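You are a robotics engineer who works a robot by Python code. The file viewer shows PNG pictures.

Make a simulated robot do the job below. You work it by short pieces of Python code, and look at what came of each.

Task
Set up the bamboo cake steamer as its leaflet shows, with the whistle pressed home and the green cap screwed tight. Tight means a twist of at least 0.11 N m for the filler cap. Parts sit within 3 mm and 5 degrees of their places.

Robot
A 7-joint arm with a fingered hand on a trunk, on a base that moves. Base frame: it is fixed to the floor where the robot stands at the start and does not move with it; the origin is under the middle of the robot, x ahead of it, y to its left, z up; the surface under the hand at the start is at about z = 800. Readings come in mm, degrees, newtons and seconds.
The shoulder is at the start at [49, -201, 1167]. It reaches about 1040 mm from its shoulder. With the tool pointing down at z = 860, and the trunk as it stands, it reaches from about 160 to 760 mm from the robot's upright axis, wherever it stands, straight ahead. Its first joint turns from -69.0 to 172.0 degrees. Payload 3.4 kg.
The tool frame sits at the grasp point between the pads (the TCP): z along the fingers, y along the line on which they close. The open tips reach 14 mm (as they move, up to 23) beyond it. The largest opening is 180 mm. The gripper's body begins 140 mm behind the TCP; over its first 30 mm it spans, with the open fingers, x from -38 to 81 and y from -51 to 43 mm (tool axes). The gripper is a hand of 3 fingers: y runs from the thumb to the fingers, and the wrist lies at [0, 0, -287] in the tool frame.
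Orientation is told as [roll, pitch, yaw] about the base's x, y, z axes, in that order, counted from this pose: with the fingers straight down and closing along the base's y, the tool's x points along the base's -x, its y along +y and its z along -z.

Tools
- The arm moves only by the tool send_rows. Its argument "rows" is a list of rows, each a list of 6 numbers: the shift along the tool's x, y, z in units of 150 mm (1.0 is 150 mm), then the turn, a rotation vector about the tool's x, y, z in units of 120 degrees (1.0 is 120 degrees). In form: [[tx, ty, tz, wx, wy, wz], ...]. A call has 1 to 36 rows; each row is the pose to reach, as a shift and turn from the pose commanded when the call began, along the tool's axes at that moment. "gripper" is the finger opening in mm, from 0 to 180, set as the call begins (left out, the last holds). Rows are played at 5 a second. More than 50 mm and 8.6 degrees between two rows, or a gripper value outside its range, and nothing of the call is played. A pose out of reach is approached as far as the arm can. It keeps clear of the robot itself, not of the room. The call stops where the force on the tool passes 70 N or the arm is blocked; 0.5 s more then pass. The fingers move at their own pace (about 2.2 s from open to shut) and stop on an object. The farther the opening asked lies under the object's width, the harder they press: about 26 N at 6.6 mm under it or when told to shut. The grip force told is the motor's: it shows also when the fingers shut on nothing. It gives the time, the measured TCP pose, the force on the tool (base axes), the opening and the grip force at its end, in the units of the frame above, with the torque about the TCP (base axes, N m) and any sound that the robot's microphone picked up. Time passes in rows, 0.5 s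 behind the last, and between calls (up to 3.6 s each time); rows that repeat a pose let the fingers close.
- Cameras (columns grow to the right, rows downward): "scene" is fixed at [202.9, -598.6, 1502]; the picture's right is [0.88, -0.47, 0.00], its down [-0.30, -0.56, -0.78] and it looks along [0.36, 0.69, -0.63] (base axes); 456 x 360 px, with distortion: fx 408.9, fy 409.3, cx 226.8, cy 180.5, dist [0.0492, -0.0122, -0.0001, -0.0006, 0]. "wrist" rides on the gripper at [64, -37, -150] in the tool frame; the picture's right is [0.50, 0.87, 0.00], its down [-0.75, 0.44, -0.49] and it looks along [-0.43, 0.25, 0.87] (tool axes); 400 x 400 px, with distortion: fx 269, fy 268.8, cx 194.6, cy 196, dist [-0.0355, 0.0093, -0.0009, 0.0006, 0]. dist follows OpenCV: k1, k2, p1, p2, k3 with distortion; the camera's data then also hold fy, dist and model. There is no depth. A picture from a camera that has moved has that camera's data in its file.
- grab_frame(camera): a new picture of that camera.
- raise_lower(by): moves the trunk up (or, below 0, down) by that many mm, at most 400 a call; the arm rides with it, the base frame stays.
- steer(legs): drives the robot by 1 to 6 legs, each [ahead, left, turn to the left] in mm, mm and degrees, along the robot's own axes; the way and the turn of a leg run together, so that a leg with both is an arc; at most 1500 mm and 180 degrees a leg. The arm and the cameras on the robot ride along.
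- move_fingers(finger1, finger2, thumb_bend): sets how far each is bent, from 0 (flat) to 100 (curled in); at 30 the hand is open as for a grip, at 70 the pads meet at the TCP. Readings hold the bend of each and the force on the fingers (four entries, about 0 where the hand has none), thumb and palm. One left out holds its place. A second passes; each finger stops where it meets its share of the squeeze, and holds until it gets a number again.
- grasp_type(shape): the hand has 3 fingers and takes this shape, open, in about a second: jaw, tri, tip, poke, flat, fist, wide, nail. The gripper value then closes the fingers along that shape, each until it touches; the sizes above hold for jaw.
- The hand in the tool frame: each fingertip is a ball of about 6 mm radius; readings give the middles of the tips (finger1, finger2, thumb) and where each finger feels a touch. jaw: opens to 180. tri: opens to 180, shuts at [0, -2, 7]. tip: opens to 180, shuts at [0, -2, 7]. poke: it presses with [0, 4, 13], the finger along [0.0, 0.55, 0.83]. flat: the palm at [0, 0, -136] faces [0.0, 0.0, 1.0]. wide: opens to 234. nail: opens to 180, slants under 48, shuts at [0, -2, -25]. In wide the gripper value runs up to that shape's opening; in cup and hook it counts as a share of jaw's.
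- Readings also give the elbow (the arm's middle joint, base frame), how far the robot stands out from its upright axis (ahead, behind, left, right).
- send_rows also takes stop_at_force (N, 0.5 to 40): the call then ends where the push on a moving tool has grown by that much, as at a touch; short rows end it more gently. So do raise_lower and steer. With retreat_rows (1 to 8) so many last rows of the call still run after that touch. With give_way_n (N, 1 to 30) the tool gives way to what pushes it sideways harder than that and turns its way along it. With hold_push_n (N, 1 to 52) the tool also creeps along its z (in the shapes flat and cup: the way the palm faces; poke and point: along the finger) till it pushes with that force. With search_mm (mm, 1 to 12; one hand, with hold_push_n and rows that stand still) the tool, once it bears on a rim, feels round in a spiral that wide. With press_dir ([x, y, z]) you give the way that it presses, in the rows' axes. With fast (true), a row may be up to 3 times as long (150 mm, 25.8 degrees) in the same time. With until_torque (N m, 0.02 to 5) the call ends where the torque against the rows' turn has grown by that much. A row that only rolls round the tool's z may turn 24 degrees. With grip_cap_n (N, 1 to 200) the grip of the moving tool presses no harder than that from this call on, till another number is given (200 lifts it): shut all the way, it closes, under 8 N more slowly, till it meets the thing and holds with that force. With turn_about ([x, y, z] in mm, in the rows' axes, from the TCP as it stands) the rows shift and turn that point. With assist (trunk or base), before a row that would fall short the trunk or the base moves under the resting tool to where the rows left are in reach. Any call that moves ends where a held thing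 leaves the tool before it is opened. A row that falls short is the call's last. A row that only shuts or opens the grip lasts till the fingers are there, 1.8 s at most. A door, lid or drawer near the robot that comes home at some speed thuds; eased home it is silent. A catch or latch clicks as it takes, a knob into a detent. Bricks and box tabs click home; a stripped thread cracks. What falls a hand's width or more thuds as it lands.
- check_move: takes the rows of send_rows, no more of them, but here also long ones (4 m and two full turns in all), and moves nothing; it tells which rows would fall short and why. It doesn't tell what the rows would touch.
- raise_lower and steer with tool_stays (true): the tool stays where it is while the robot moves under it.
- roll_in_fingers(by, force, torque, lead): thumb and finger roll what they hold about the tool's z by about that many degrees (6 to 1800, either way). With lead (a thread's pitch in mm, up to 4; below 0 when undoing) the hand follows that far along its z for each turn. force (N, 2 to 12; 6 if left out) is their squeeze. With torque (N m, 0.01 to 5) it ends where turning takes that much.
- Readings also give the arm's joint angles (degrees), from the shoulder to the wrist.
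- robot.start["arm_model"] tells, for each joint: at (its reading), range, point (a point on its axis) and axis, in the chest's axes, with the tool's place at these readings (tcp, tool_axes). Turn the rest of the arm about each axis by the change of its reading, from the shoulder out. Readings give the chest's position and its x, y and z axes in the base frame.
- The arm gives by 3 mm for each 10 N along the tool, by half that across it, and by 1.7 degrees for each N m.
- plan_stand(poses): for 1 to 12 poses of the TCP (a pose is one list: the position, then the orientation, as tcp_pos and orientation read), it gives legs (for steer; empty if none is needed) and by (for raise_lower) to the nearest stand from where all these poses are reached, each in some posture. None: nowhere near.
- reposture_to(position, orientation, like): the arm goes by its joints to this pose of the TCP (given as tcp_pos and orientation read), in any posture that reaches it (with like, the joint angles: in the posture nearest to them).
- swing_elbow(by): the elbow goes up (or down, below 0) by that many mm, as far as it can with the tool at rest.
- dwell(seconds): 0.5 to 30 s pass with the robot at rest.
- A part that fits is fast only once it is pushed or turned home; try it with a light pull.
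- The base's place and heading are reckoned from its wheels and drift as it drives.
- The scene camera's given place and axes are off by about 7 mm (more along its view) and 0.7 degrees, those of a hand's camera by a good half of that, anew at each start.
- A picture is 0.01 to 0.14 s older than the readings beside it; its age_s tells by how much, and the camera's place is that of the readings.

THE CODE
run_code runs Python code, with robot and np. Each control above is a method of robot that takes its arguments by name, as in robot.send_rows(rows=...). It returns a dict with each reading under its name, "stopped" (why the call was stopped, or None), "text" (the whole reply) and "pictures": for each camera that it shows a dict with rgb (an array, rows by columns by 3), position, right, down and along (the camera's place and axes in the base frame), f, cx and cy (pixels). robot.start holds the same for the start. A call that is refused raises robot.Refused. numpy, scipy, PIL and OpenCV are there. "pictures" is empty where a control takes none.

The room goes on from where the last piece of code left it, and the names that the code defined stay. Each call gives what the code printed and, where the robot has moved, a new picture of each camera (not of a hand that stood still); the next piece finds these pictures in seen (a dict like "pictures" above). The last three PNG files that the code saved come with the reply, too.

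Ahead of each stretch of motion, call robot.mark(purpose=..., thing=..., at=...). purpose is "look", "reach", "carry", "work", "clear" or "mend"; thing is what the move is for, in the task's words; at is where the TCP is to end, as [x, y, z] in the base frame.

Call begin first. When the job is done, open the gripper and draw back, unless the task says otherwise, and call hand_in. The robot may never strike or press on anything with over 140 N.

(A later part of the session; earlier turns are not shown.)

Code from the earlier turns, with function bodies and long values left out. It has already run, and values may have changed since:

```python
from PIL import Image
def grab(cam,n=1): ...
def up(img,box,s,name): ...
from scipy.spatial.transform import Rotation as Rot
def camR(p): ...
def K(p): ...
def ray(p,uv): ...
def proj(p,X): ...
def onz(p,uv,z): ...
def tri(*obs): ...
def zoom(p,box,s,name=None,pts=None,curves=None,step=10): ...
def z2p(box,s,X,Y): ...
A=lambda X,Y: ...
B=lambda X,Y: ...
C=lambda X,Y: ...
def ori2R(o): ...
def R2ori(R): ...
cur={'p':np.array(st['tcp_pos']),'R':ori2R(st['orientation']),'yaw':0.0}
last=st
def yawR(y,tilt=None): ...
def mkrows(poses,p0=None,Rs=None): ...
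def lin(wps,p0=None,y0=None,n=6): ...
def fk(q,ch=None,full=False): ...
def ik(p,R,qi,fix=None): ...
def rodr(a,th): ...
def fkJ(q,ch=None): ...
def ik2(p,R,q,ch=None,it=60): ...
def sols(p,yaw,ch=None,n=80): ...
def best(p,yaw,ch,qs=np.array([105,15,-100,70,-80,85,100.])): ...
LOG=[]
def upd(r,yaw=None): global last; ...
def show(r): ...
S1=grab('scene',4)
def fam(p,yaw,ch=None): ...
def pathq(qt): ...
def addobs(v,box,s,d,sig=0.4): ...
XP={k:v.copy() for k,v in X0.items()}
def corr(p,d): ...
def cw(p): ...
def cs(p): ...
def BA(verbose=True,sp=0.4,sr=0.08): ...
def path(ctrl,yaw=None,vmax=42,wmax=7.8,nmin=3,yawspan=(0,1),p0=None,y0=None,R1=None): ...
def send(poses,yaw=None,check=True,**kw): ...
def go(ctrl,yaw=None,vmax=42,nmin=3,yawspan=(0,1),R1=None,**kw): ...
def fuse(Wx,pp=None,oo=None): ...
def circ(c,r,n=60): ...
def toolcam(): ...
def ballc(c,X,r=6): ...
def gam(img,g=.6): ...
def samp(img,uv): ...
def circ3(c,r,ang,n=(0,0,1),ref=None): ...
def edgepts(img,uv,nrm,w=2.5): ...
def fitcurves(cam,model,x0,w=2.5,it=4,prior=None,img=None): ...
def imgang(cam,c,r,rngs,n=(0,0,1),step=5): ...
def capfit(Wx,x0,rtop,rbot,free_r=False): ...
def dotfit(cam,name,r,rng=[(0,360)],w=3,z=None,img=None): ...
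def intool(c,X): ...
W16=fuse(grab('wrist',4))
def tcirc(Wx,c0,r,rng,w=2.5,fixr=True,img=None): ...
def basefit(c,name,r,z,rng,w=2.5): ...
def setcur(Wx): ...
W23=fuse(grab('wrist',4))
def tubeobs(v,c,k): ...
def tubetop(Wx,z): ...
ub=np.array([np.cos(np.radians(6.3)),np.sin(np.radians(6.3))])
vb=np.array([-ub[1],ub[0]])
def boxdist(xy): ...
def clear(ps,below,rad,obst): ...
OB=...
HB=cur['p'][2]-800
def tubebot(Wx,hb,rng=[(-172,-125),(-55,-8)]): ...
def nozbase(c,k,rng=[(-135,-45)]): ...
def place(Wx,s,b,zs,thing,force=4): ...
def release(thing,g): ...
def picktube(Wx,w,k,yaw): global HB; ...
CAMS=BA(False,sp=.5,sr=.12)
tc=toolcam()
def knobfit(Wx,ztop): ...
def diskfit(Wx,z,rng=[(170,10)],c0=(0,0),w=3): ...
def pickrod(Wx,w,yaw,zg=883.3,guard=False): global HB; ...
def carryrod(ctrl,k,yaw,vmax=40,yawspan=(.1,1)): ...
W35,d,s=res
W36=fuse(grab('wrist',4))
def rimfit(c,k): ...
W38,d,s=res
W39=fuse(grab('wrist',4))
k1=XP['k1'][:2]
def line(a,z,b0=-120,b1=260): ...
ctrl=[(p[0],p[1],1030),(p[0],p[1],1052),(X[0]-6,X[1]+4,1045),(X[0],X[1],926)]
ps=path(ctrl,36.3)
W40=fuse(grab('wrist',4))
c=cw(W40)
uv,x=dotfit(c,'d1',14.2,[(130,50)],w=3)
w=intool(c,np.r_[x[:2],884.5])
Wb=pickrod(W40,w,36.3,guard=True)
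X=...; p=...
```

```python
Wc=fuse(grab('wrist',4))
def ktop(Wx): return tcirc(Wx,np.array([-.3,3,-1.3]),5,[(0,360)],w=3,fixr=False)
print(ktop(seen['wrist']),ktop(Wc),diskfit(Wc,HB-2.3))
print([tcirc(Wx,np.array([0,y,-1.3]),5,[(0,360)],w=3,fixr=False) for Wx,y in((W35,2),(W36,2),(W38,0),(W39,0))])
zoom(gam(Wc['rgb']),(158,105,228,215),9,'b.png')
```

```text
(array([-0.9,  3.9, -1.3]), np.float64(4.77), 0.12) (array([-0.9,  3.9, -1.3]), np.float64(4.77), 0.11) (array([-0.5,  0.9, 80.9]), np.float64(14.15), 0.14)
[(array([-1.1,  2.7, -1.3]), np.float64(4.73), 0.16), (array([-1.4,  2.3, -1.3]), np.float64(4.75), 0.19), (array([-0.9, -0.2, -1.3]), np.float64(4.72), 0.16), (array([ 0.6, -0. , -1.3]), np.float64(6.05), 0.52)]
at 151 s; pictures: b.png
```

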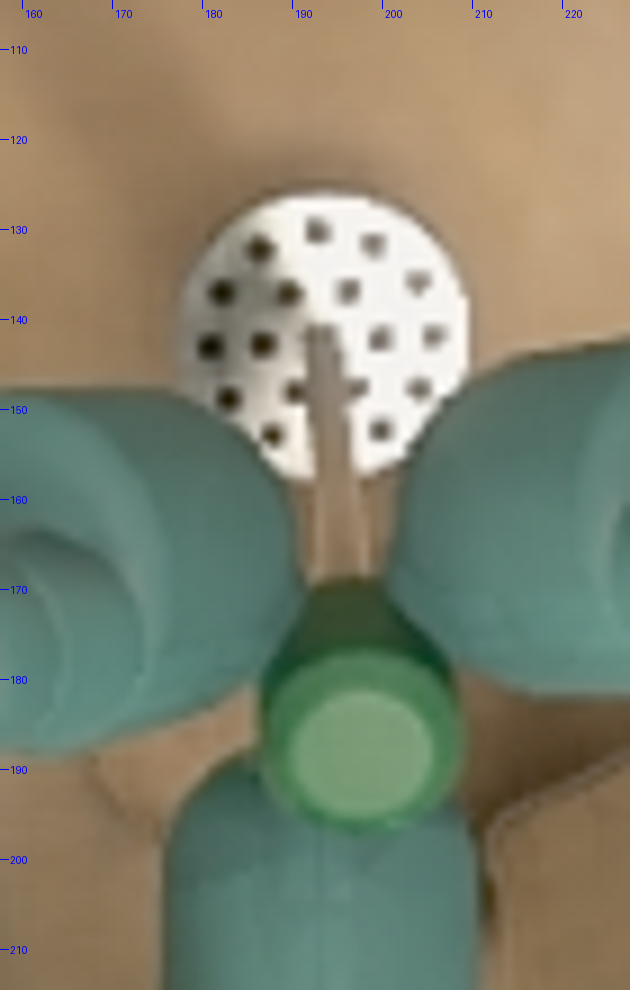

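```python
OB.pop('k1'); p=cur['p']; X=XP['nozR']; print(p,HB)
res=carryrod([(p[0],p[1],960),(p[0]-10,p[1],1092),(X[0],X[1],1094),(X[0],X[1],1076)],'nozR',40,vmax=38,yawspan=(.5,1))
W41,d,s=res; c=cw(W41); print(ktop(W41),last.get('touch'),last['finger forces'])
rf=rimfit(c,'nozR'); ims=[]
for xy in (rf[0],XP['nozR'][:2]):
    ims.append(zoom(gam(W41['rgb']),(164,95,220,160),11,curves=[proj(tc,circ(d,14.15)),proj(c,circ(np.r_[xy,971.3],19.9)),proj(c,circ(np.r_[xy,971.3],15.4)),proj(c,circ(np.r_[xy,898.8],20)),proj(c,circ(np.r_[xy,912.8],2.85))]))
M=Image.new('RGB',(1232,715)); M.paste(ims[0],(0,0)); M.paste(ims[1],(616,0)); M.save('b.png')
```

```text
[ 726.2 -222.1  883.2] 83.1907718024811
{'box': 42, 'nozR': 21, 'nozM': 50, 'rodM': 59}
12 rows
{'stopped': None, 'clock': 153.6, 'tcp_pos': [621.7, -125.5, 1076.0], 'orientation': [0.1, 0.2, 39.9], 'contact_force': [-0.4, 0.3, 0.3], 'moment': [0.0, 0.0, -0.01], 'finger_gap': 8.9, 'gripper_force': 7.4, 'fingertips': [[10.3, 6.2, 6.5], [-10.0, 6.4, 6.6], [0.1, -7.7, 7.7]], 'joint angles': [111.6, 50.9, -89.6, 76.9, -82.6, 105.9, 77.2]}
[ 621.4 -124.8 1076.3] [ 0.2  0.2 40. ]
disk (array([ 0.2,  0.1, 80.9]), np.float64(14.15), 0.38) tube [  0.5  -0.8 105. ] [  0.   -1.1 105. ] (array([ 621.7, -125.6]), 0.55)
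(array([-1.2,  4.4, -1.3]), np.float64(4.7), 0.15) [[6.8, 4.6, 7.2], [-7.2, 5.3, 7.4], [0.8, -4.2, 6.7]] [7.4, 7.5, 0.0, 0.1, 5.7, 0.0]
at 154 s; pictures: scene, wrist, a.png, b.png
```

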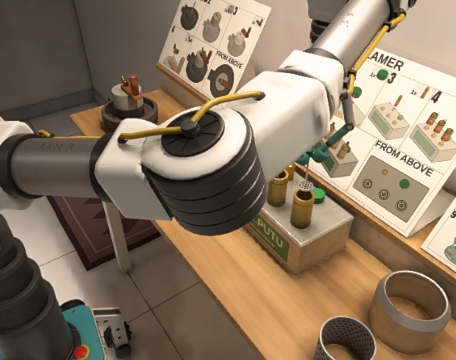

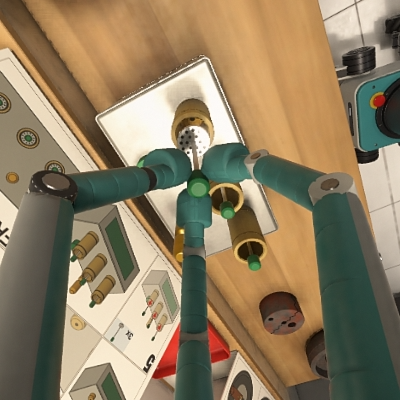

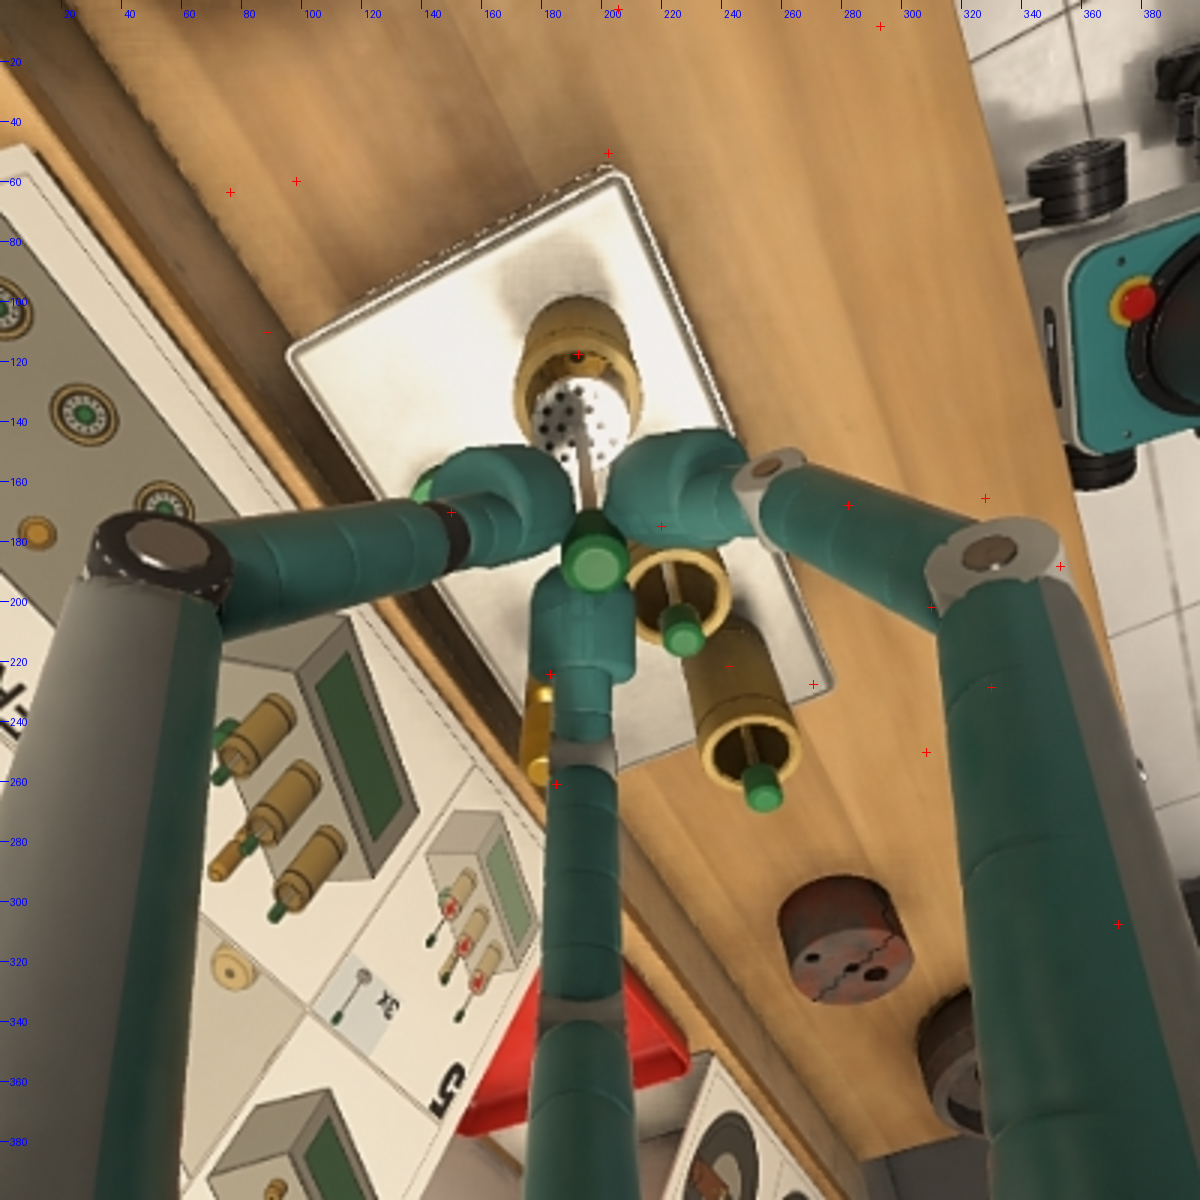

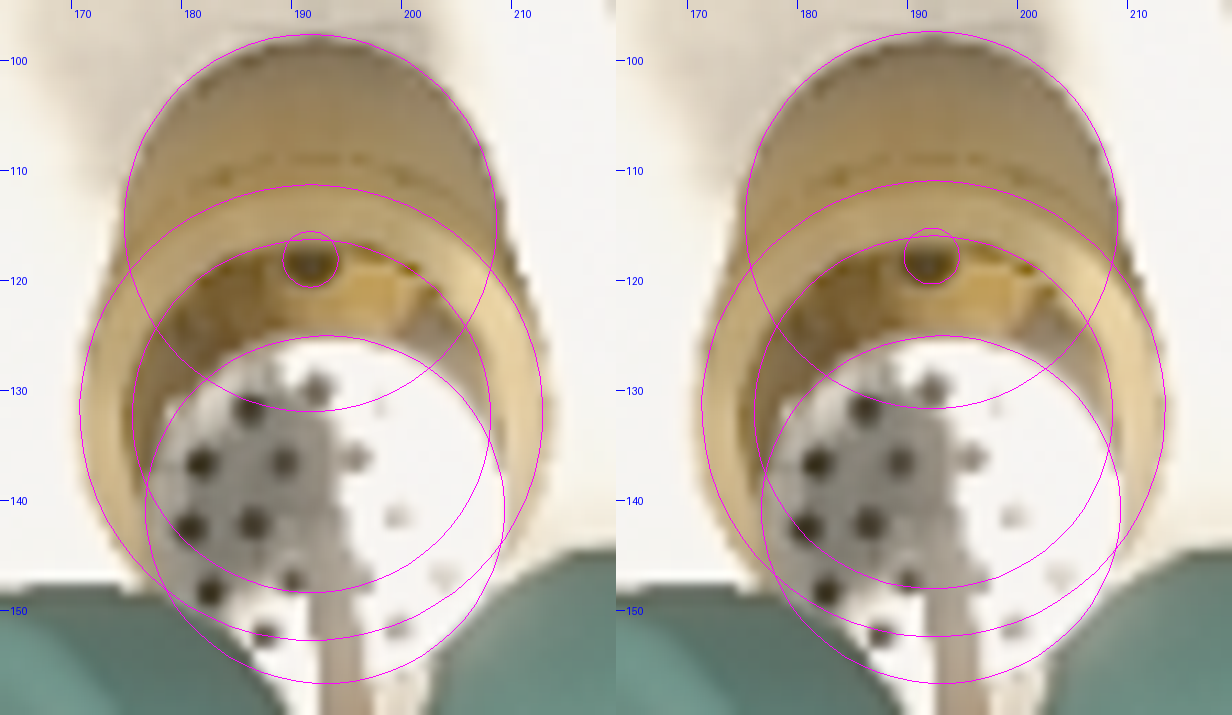

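```python
setcur(W41)
dsk=np.array([.1,.2,HB-2.3]); ax=dsk-np.array([-1.2,4.4,-1.3]); ax/=np.linalg.norm(ax); aw=cur['R']@ax
rv=np.cross(aw,[0,0,-1.]); rv=rv/np.linalg.norm(rv)*np.arcsin(np.linalg.norm(rv)); print(np.degrees(rv))
tube=cur['p']+cur['R']@np.array([-.15,-.8,105.]); d0=cur['p']+cur['R']@dsk; print(tube,d0)
ps=[]
for i,z in enumerate((1070,1064,1058,1053,1048,1043,1038,1033,1028,1023,1018,1013,1008,1003,999,996,993.5,991.5)):
    f=min(1,(i+1)/2); R=Rot.from_rotvec(rv*f).as_matrix()@cur['R']; xy=d0[:2]+(tube[:2]-d0[:2])*f
    ps.append((np.r_[xy-(R@dsk)[:2],z],R))
robot.mark(purpose='carry',thing='strainer rod',at=[round(ps[-1][0][0]),round(ps[-1][0][1]),996])
r=send(ps,cur['yaw'],stop_at_force=3); print(r['text'])
W42=fuse(grab('wrist',4)); print(W42['tp'],R2ori(W42['tR']),'bottom z',W42['tp'][2]-HB,ktop(W42))
zoom(gam(W42['rgb']),(145,100,245,210),8,'b.png')
```

```text
[2.8 0.9 0. ]
[ 621.6 -125.3  971.3] [ 620.9 -124.7  995.4]
clock: 158.1
tcp_pos: [623.4, -131.1, 995.6]
orientation: [2.7, -1.1, 40.1]
contact_force: [0.1, 0.8, 2.3]
moment: [0.01, 0.01, 0.0]
finger_gap: 8.6
gripper_force: 6.8
shape: jaw
bend: [68.0, 68.0, 69.0]
finger forces: [8.1, 8.2, 0.1, 0.1, 5.6, 0.0]
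fingertips: [[10.3, 6.2, 6.5], [-9.8, 8.3, 6.5], [0.1, -7.7, 7.7]]
touch: [[6.5, 5.2, 7.0], [-7.2, 5.3, 7.0], [0.0, -3.5, 6.9]]
joint angles: [103.8, 54.2, -90.0, 79.4, -83.4, 98.2, 75.9]
elbow: [321.0, -318.3, 1226.0]
joints allow a turn about the tool's z of: [90.0, -240.0]
trunk travel left (down, up): [-295.0, 247.0]
robot x, y, heading: [32.5, 173.3, 0.1]
stands out: [672.0, 275.0, 264.0, 569.0]
chest position: [57.7, 167.8, 1188.5]
chest axes: [[0.9968, 0.0027, -0.0796], [-0.0023, 1.0, 0.0049], [0.0796, -0.0047, 0.9968]]
stopped in row 18: the force on the tool changed by as much as was asked; the commanded pose now lies on the row's line, as far along as the tool got
[ 623.2 -130.6  995.1] [ 2.7 -1.  40.1] bottom z 911.9338065751731 (array([-1.3,  4.4, -1.3]), np.float64(4.7), 0.1)
at 158 s; pictures: scene, wrist, b.png
```

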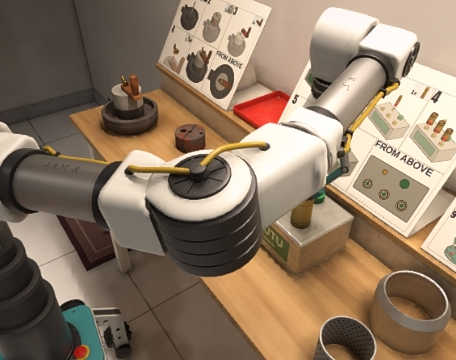

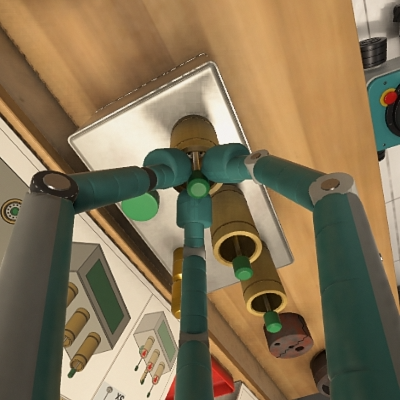

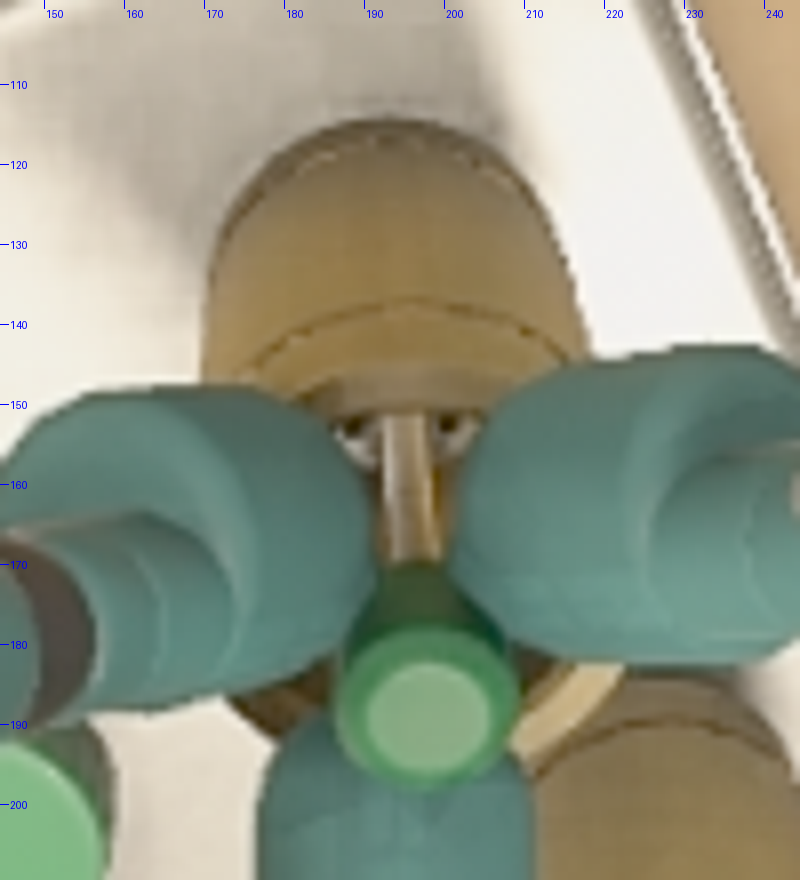

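```python
r=release('strainer rod',38); cur['p']=(cur['p']+W42['tp'])/2; p=cur['p']
robot.mark(purpose='clear',thing='bamboo cake steamer',at=[540,-50,1110])
r=go([(p[0],p[1],1050),(p[0]-10,p[1]+10,1100),(540,-50,1110)],yaw=-15,vmax=34,yawspan=(.3,1),gripper=110)
W43=fuse(grab('wrist',6)); c=cw(W43); print(W43['tp'],R2ori(W43['tR']))
cv=[]
for k in('nozR','nozM','nozL'):
    xy=XP[k][:2]; cv+=[proj(c,circ(np.r_[xy,z],rr)) for z,rr in((898.8,20),(971.1,20),(997.3,5))]
cv+=[proj(c,circ(np.r_[XP['spig'][:2],z],rr)) for z,rr in((898.8,10.4),(979.7,6.7))]+[proj(c,circ(np.r_[XP['neck'][:2],917],17.5))]
zoom(W43,(70,130,330,330),5,'a.png'); zoom(W43,(70,130,330,330),5,'b.png',curves=cv)
```

```text
gap 38.9 [0.0, 0.0, 0.0, 0.1, 0.0, 0.1] [0.4, -0.2, 0.3]
13 rows
{'stopped': None, 'clock': 162.6, 'tcp_pos': [539.0, -51.2, 1110.5], 'orientation': [0.0, 0.2, -14.8], 'contact_force': [0.0, 0.0, 0.4], 'moment': [-0.01, 0.02, 0.04], 'finger_gap': 108.3, 'gripper_force': 0.0, 'fingertips': [[53.0, 31.6, 7.2], [-52.9, 29.7, 7.0], [0.4, -61.0, 7.1]], 'joint angles': [120.5, 51.3, -94.4, 93.5, -72.9, 104.9, 148.8]}
[ 539.1  -51.3 1110.1] [ -0.    0.1 -14.8]
at 163 s; pictures: scene, wrist, a.png, b.png
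```

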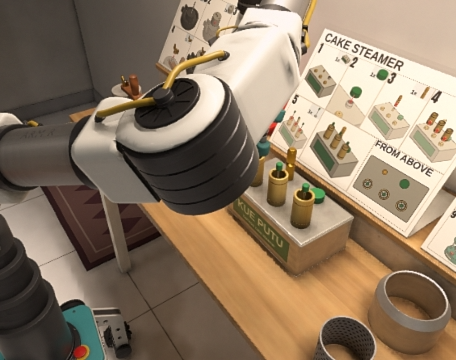

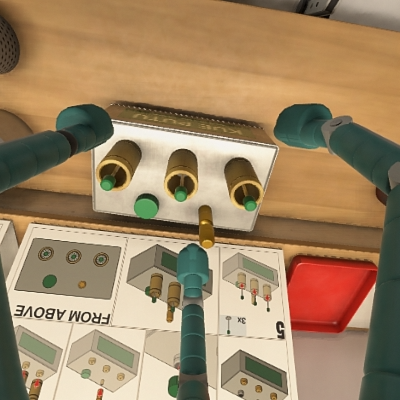

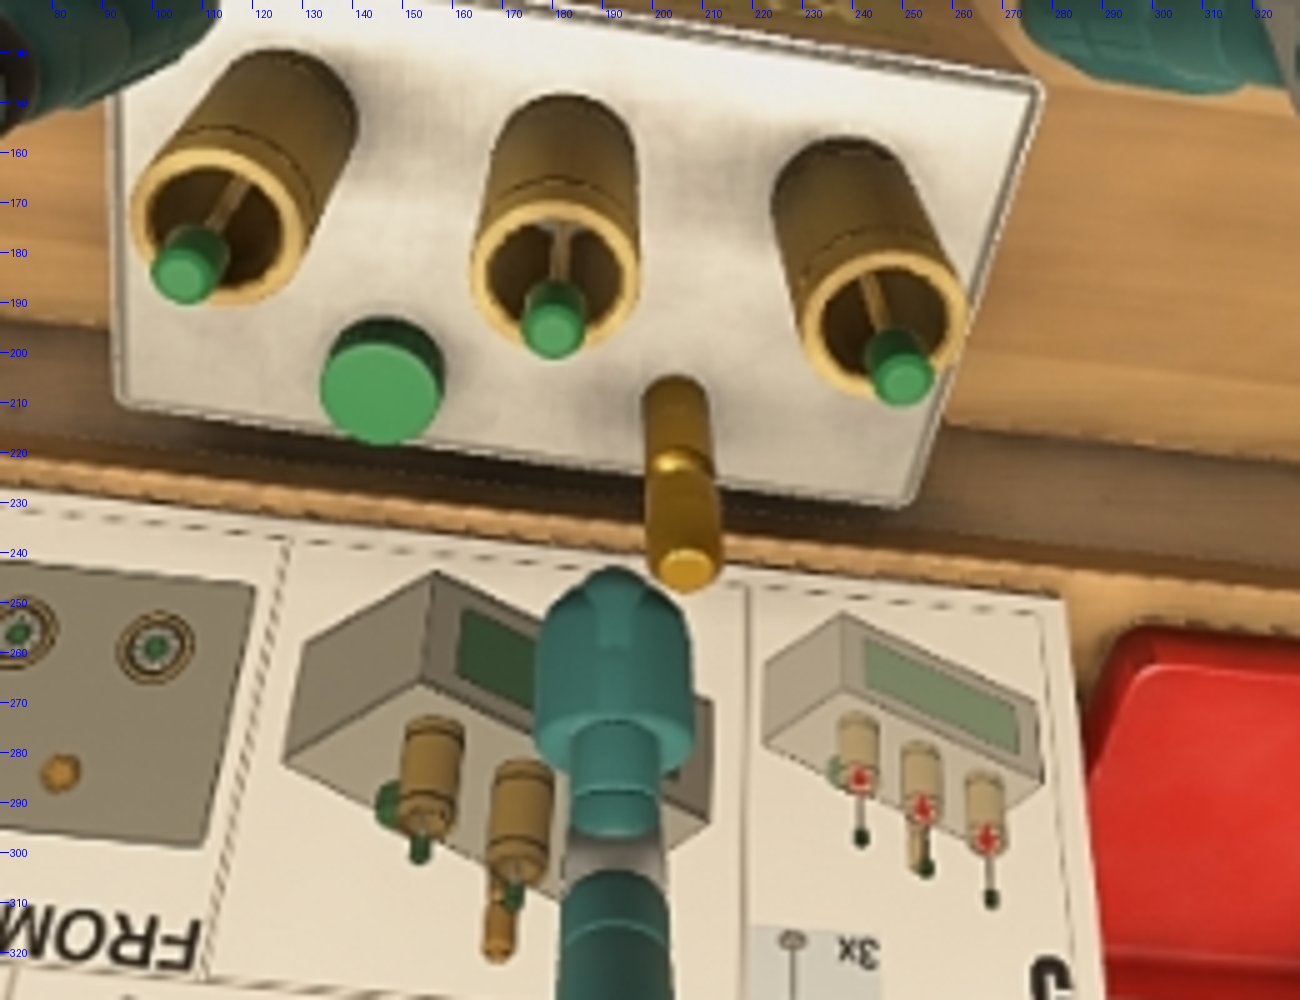

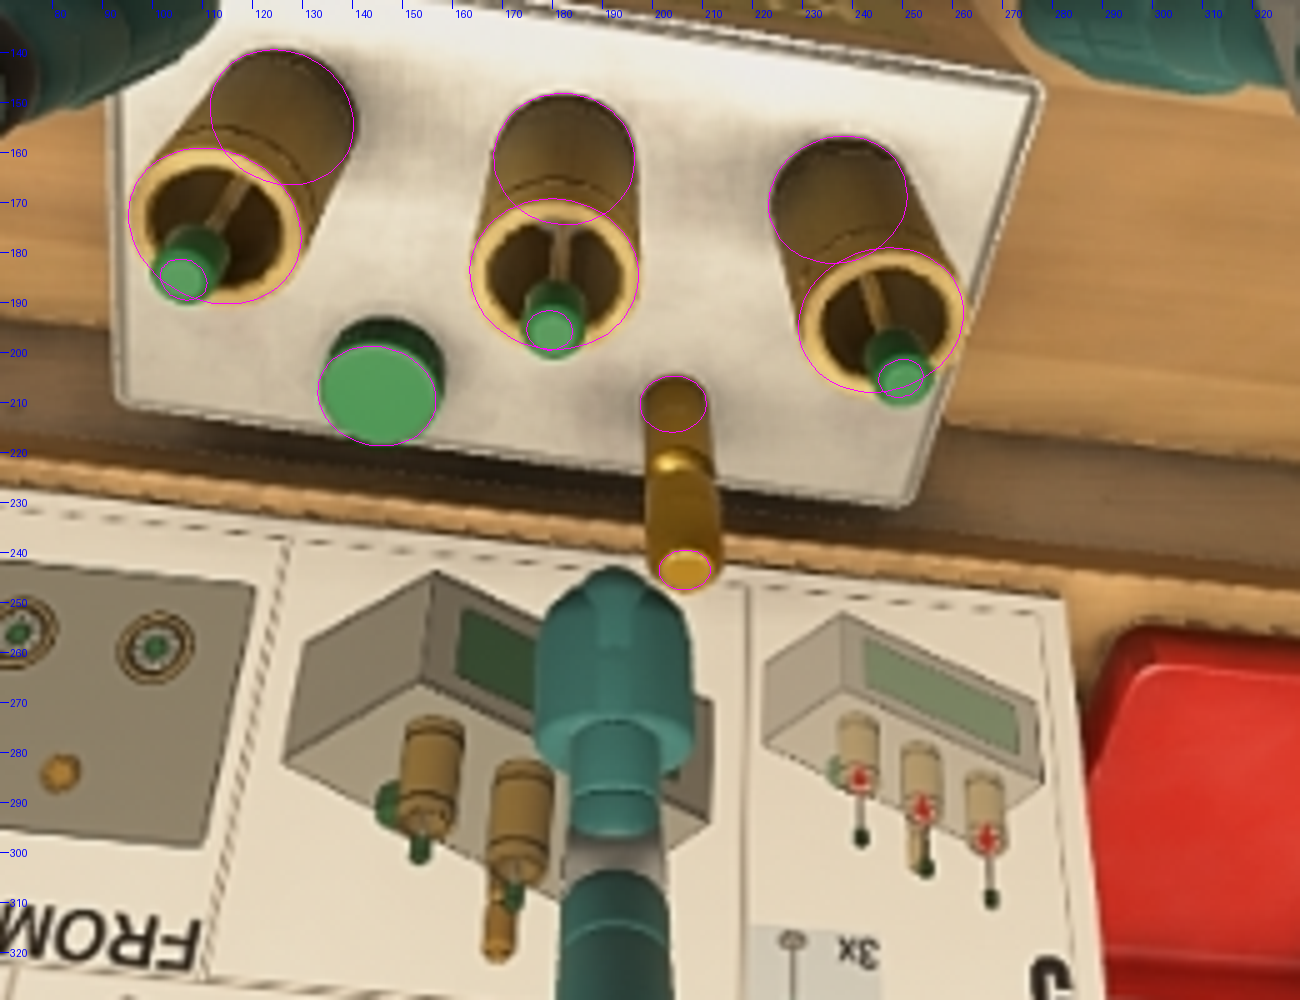

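```python
S44=grab('scene',4)
Image.fromarray(W43['rgb'][215:400,0:310][::-1,::-1].copy()).resize((1240,740),Image.BICUBIC).save('a.png')
M=Image.new('RGB',(1368,540)); M.paste(Image.fromarray(S1['rgb']).resize((684,540),Image.BICUBIC),(0,0)); M.paste(Image.fromarray(S44['rgb']).resize((684,540),Image.BICUBIC),(684,0)); M.save('b.png')
print([l for t in LOG for l in t.split('\n') if l.startswith('heard')])
```

```text
['heard: snap']
at 163 s; pictures: a.png, b.png
```

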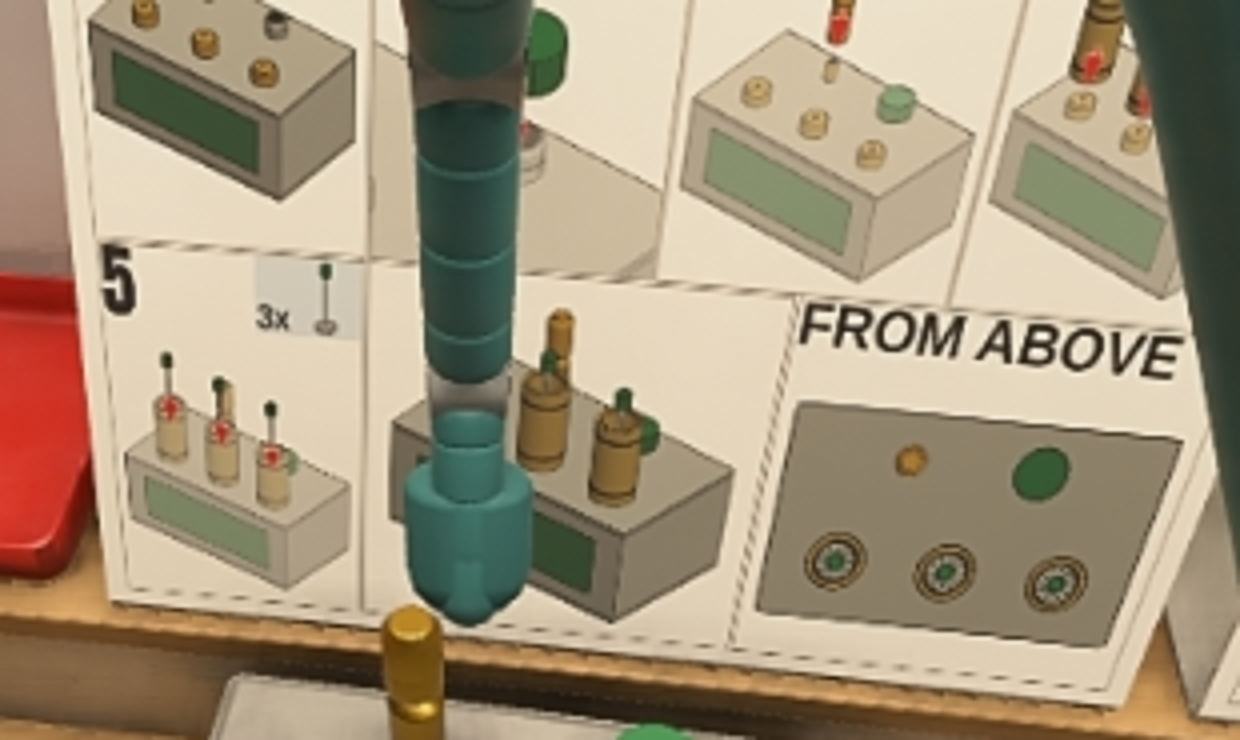

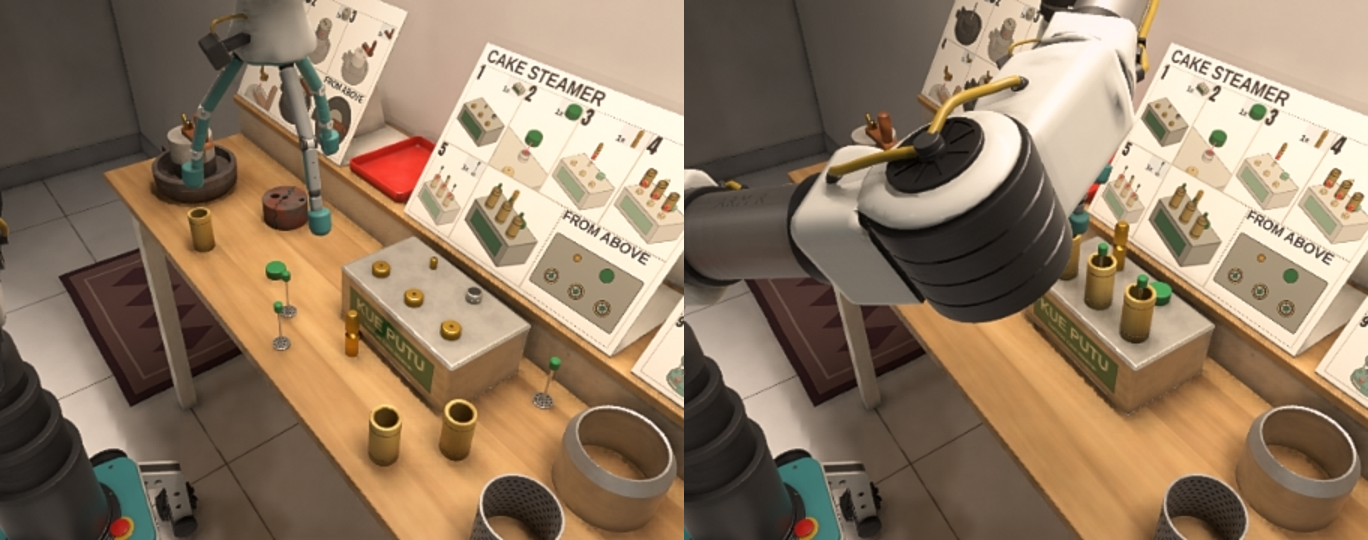

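Request:
hand_in()

```text
Handed in.
```

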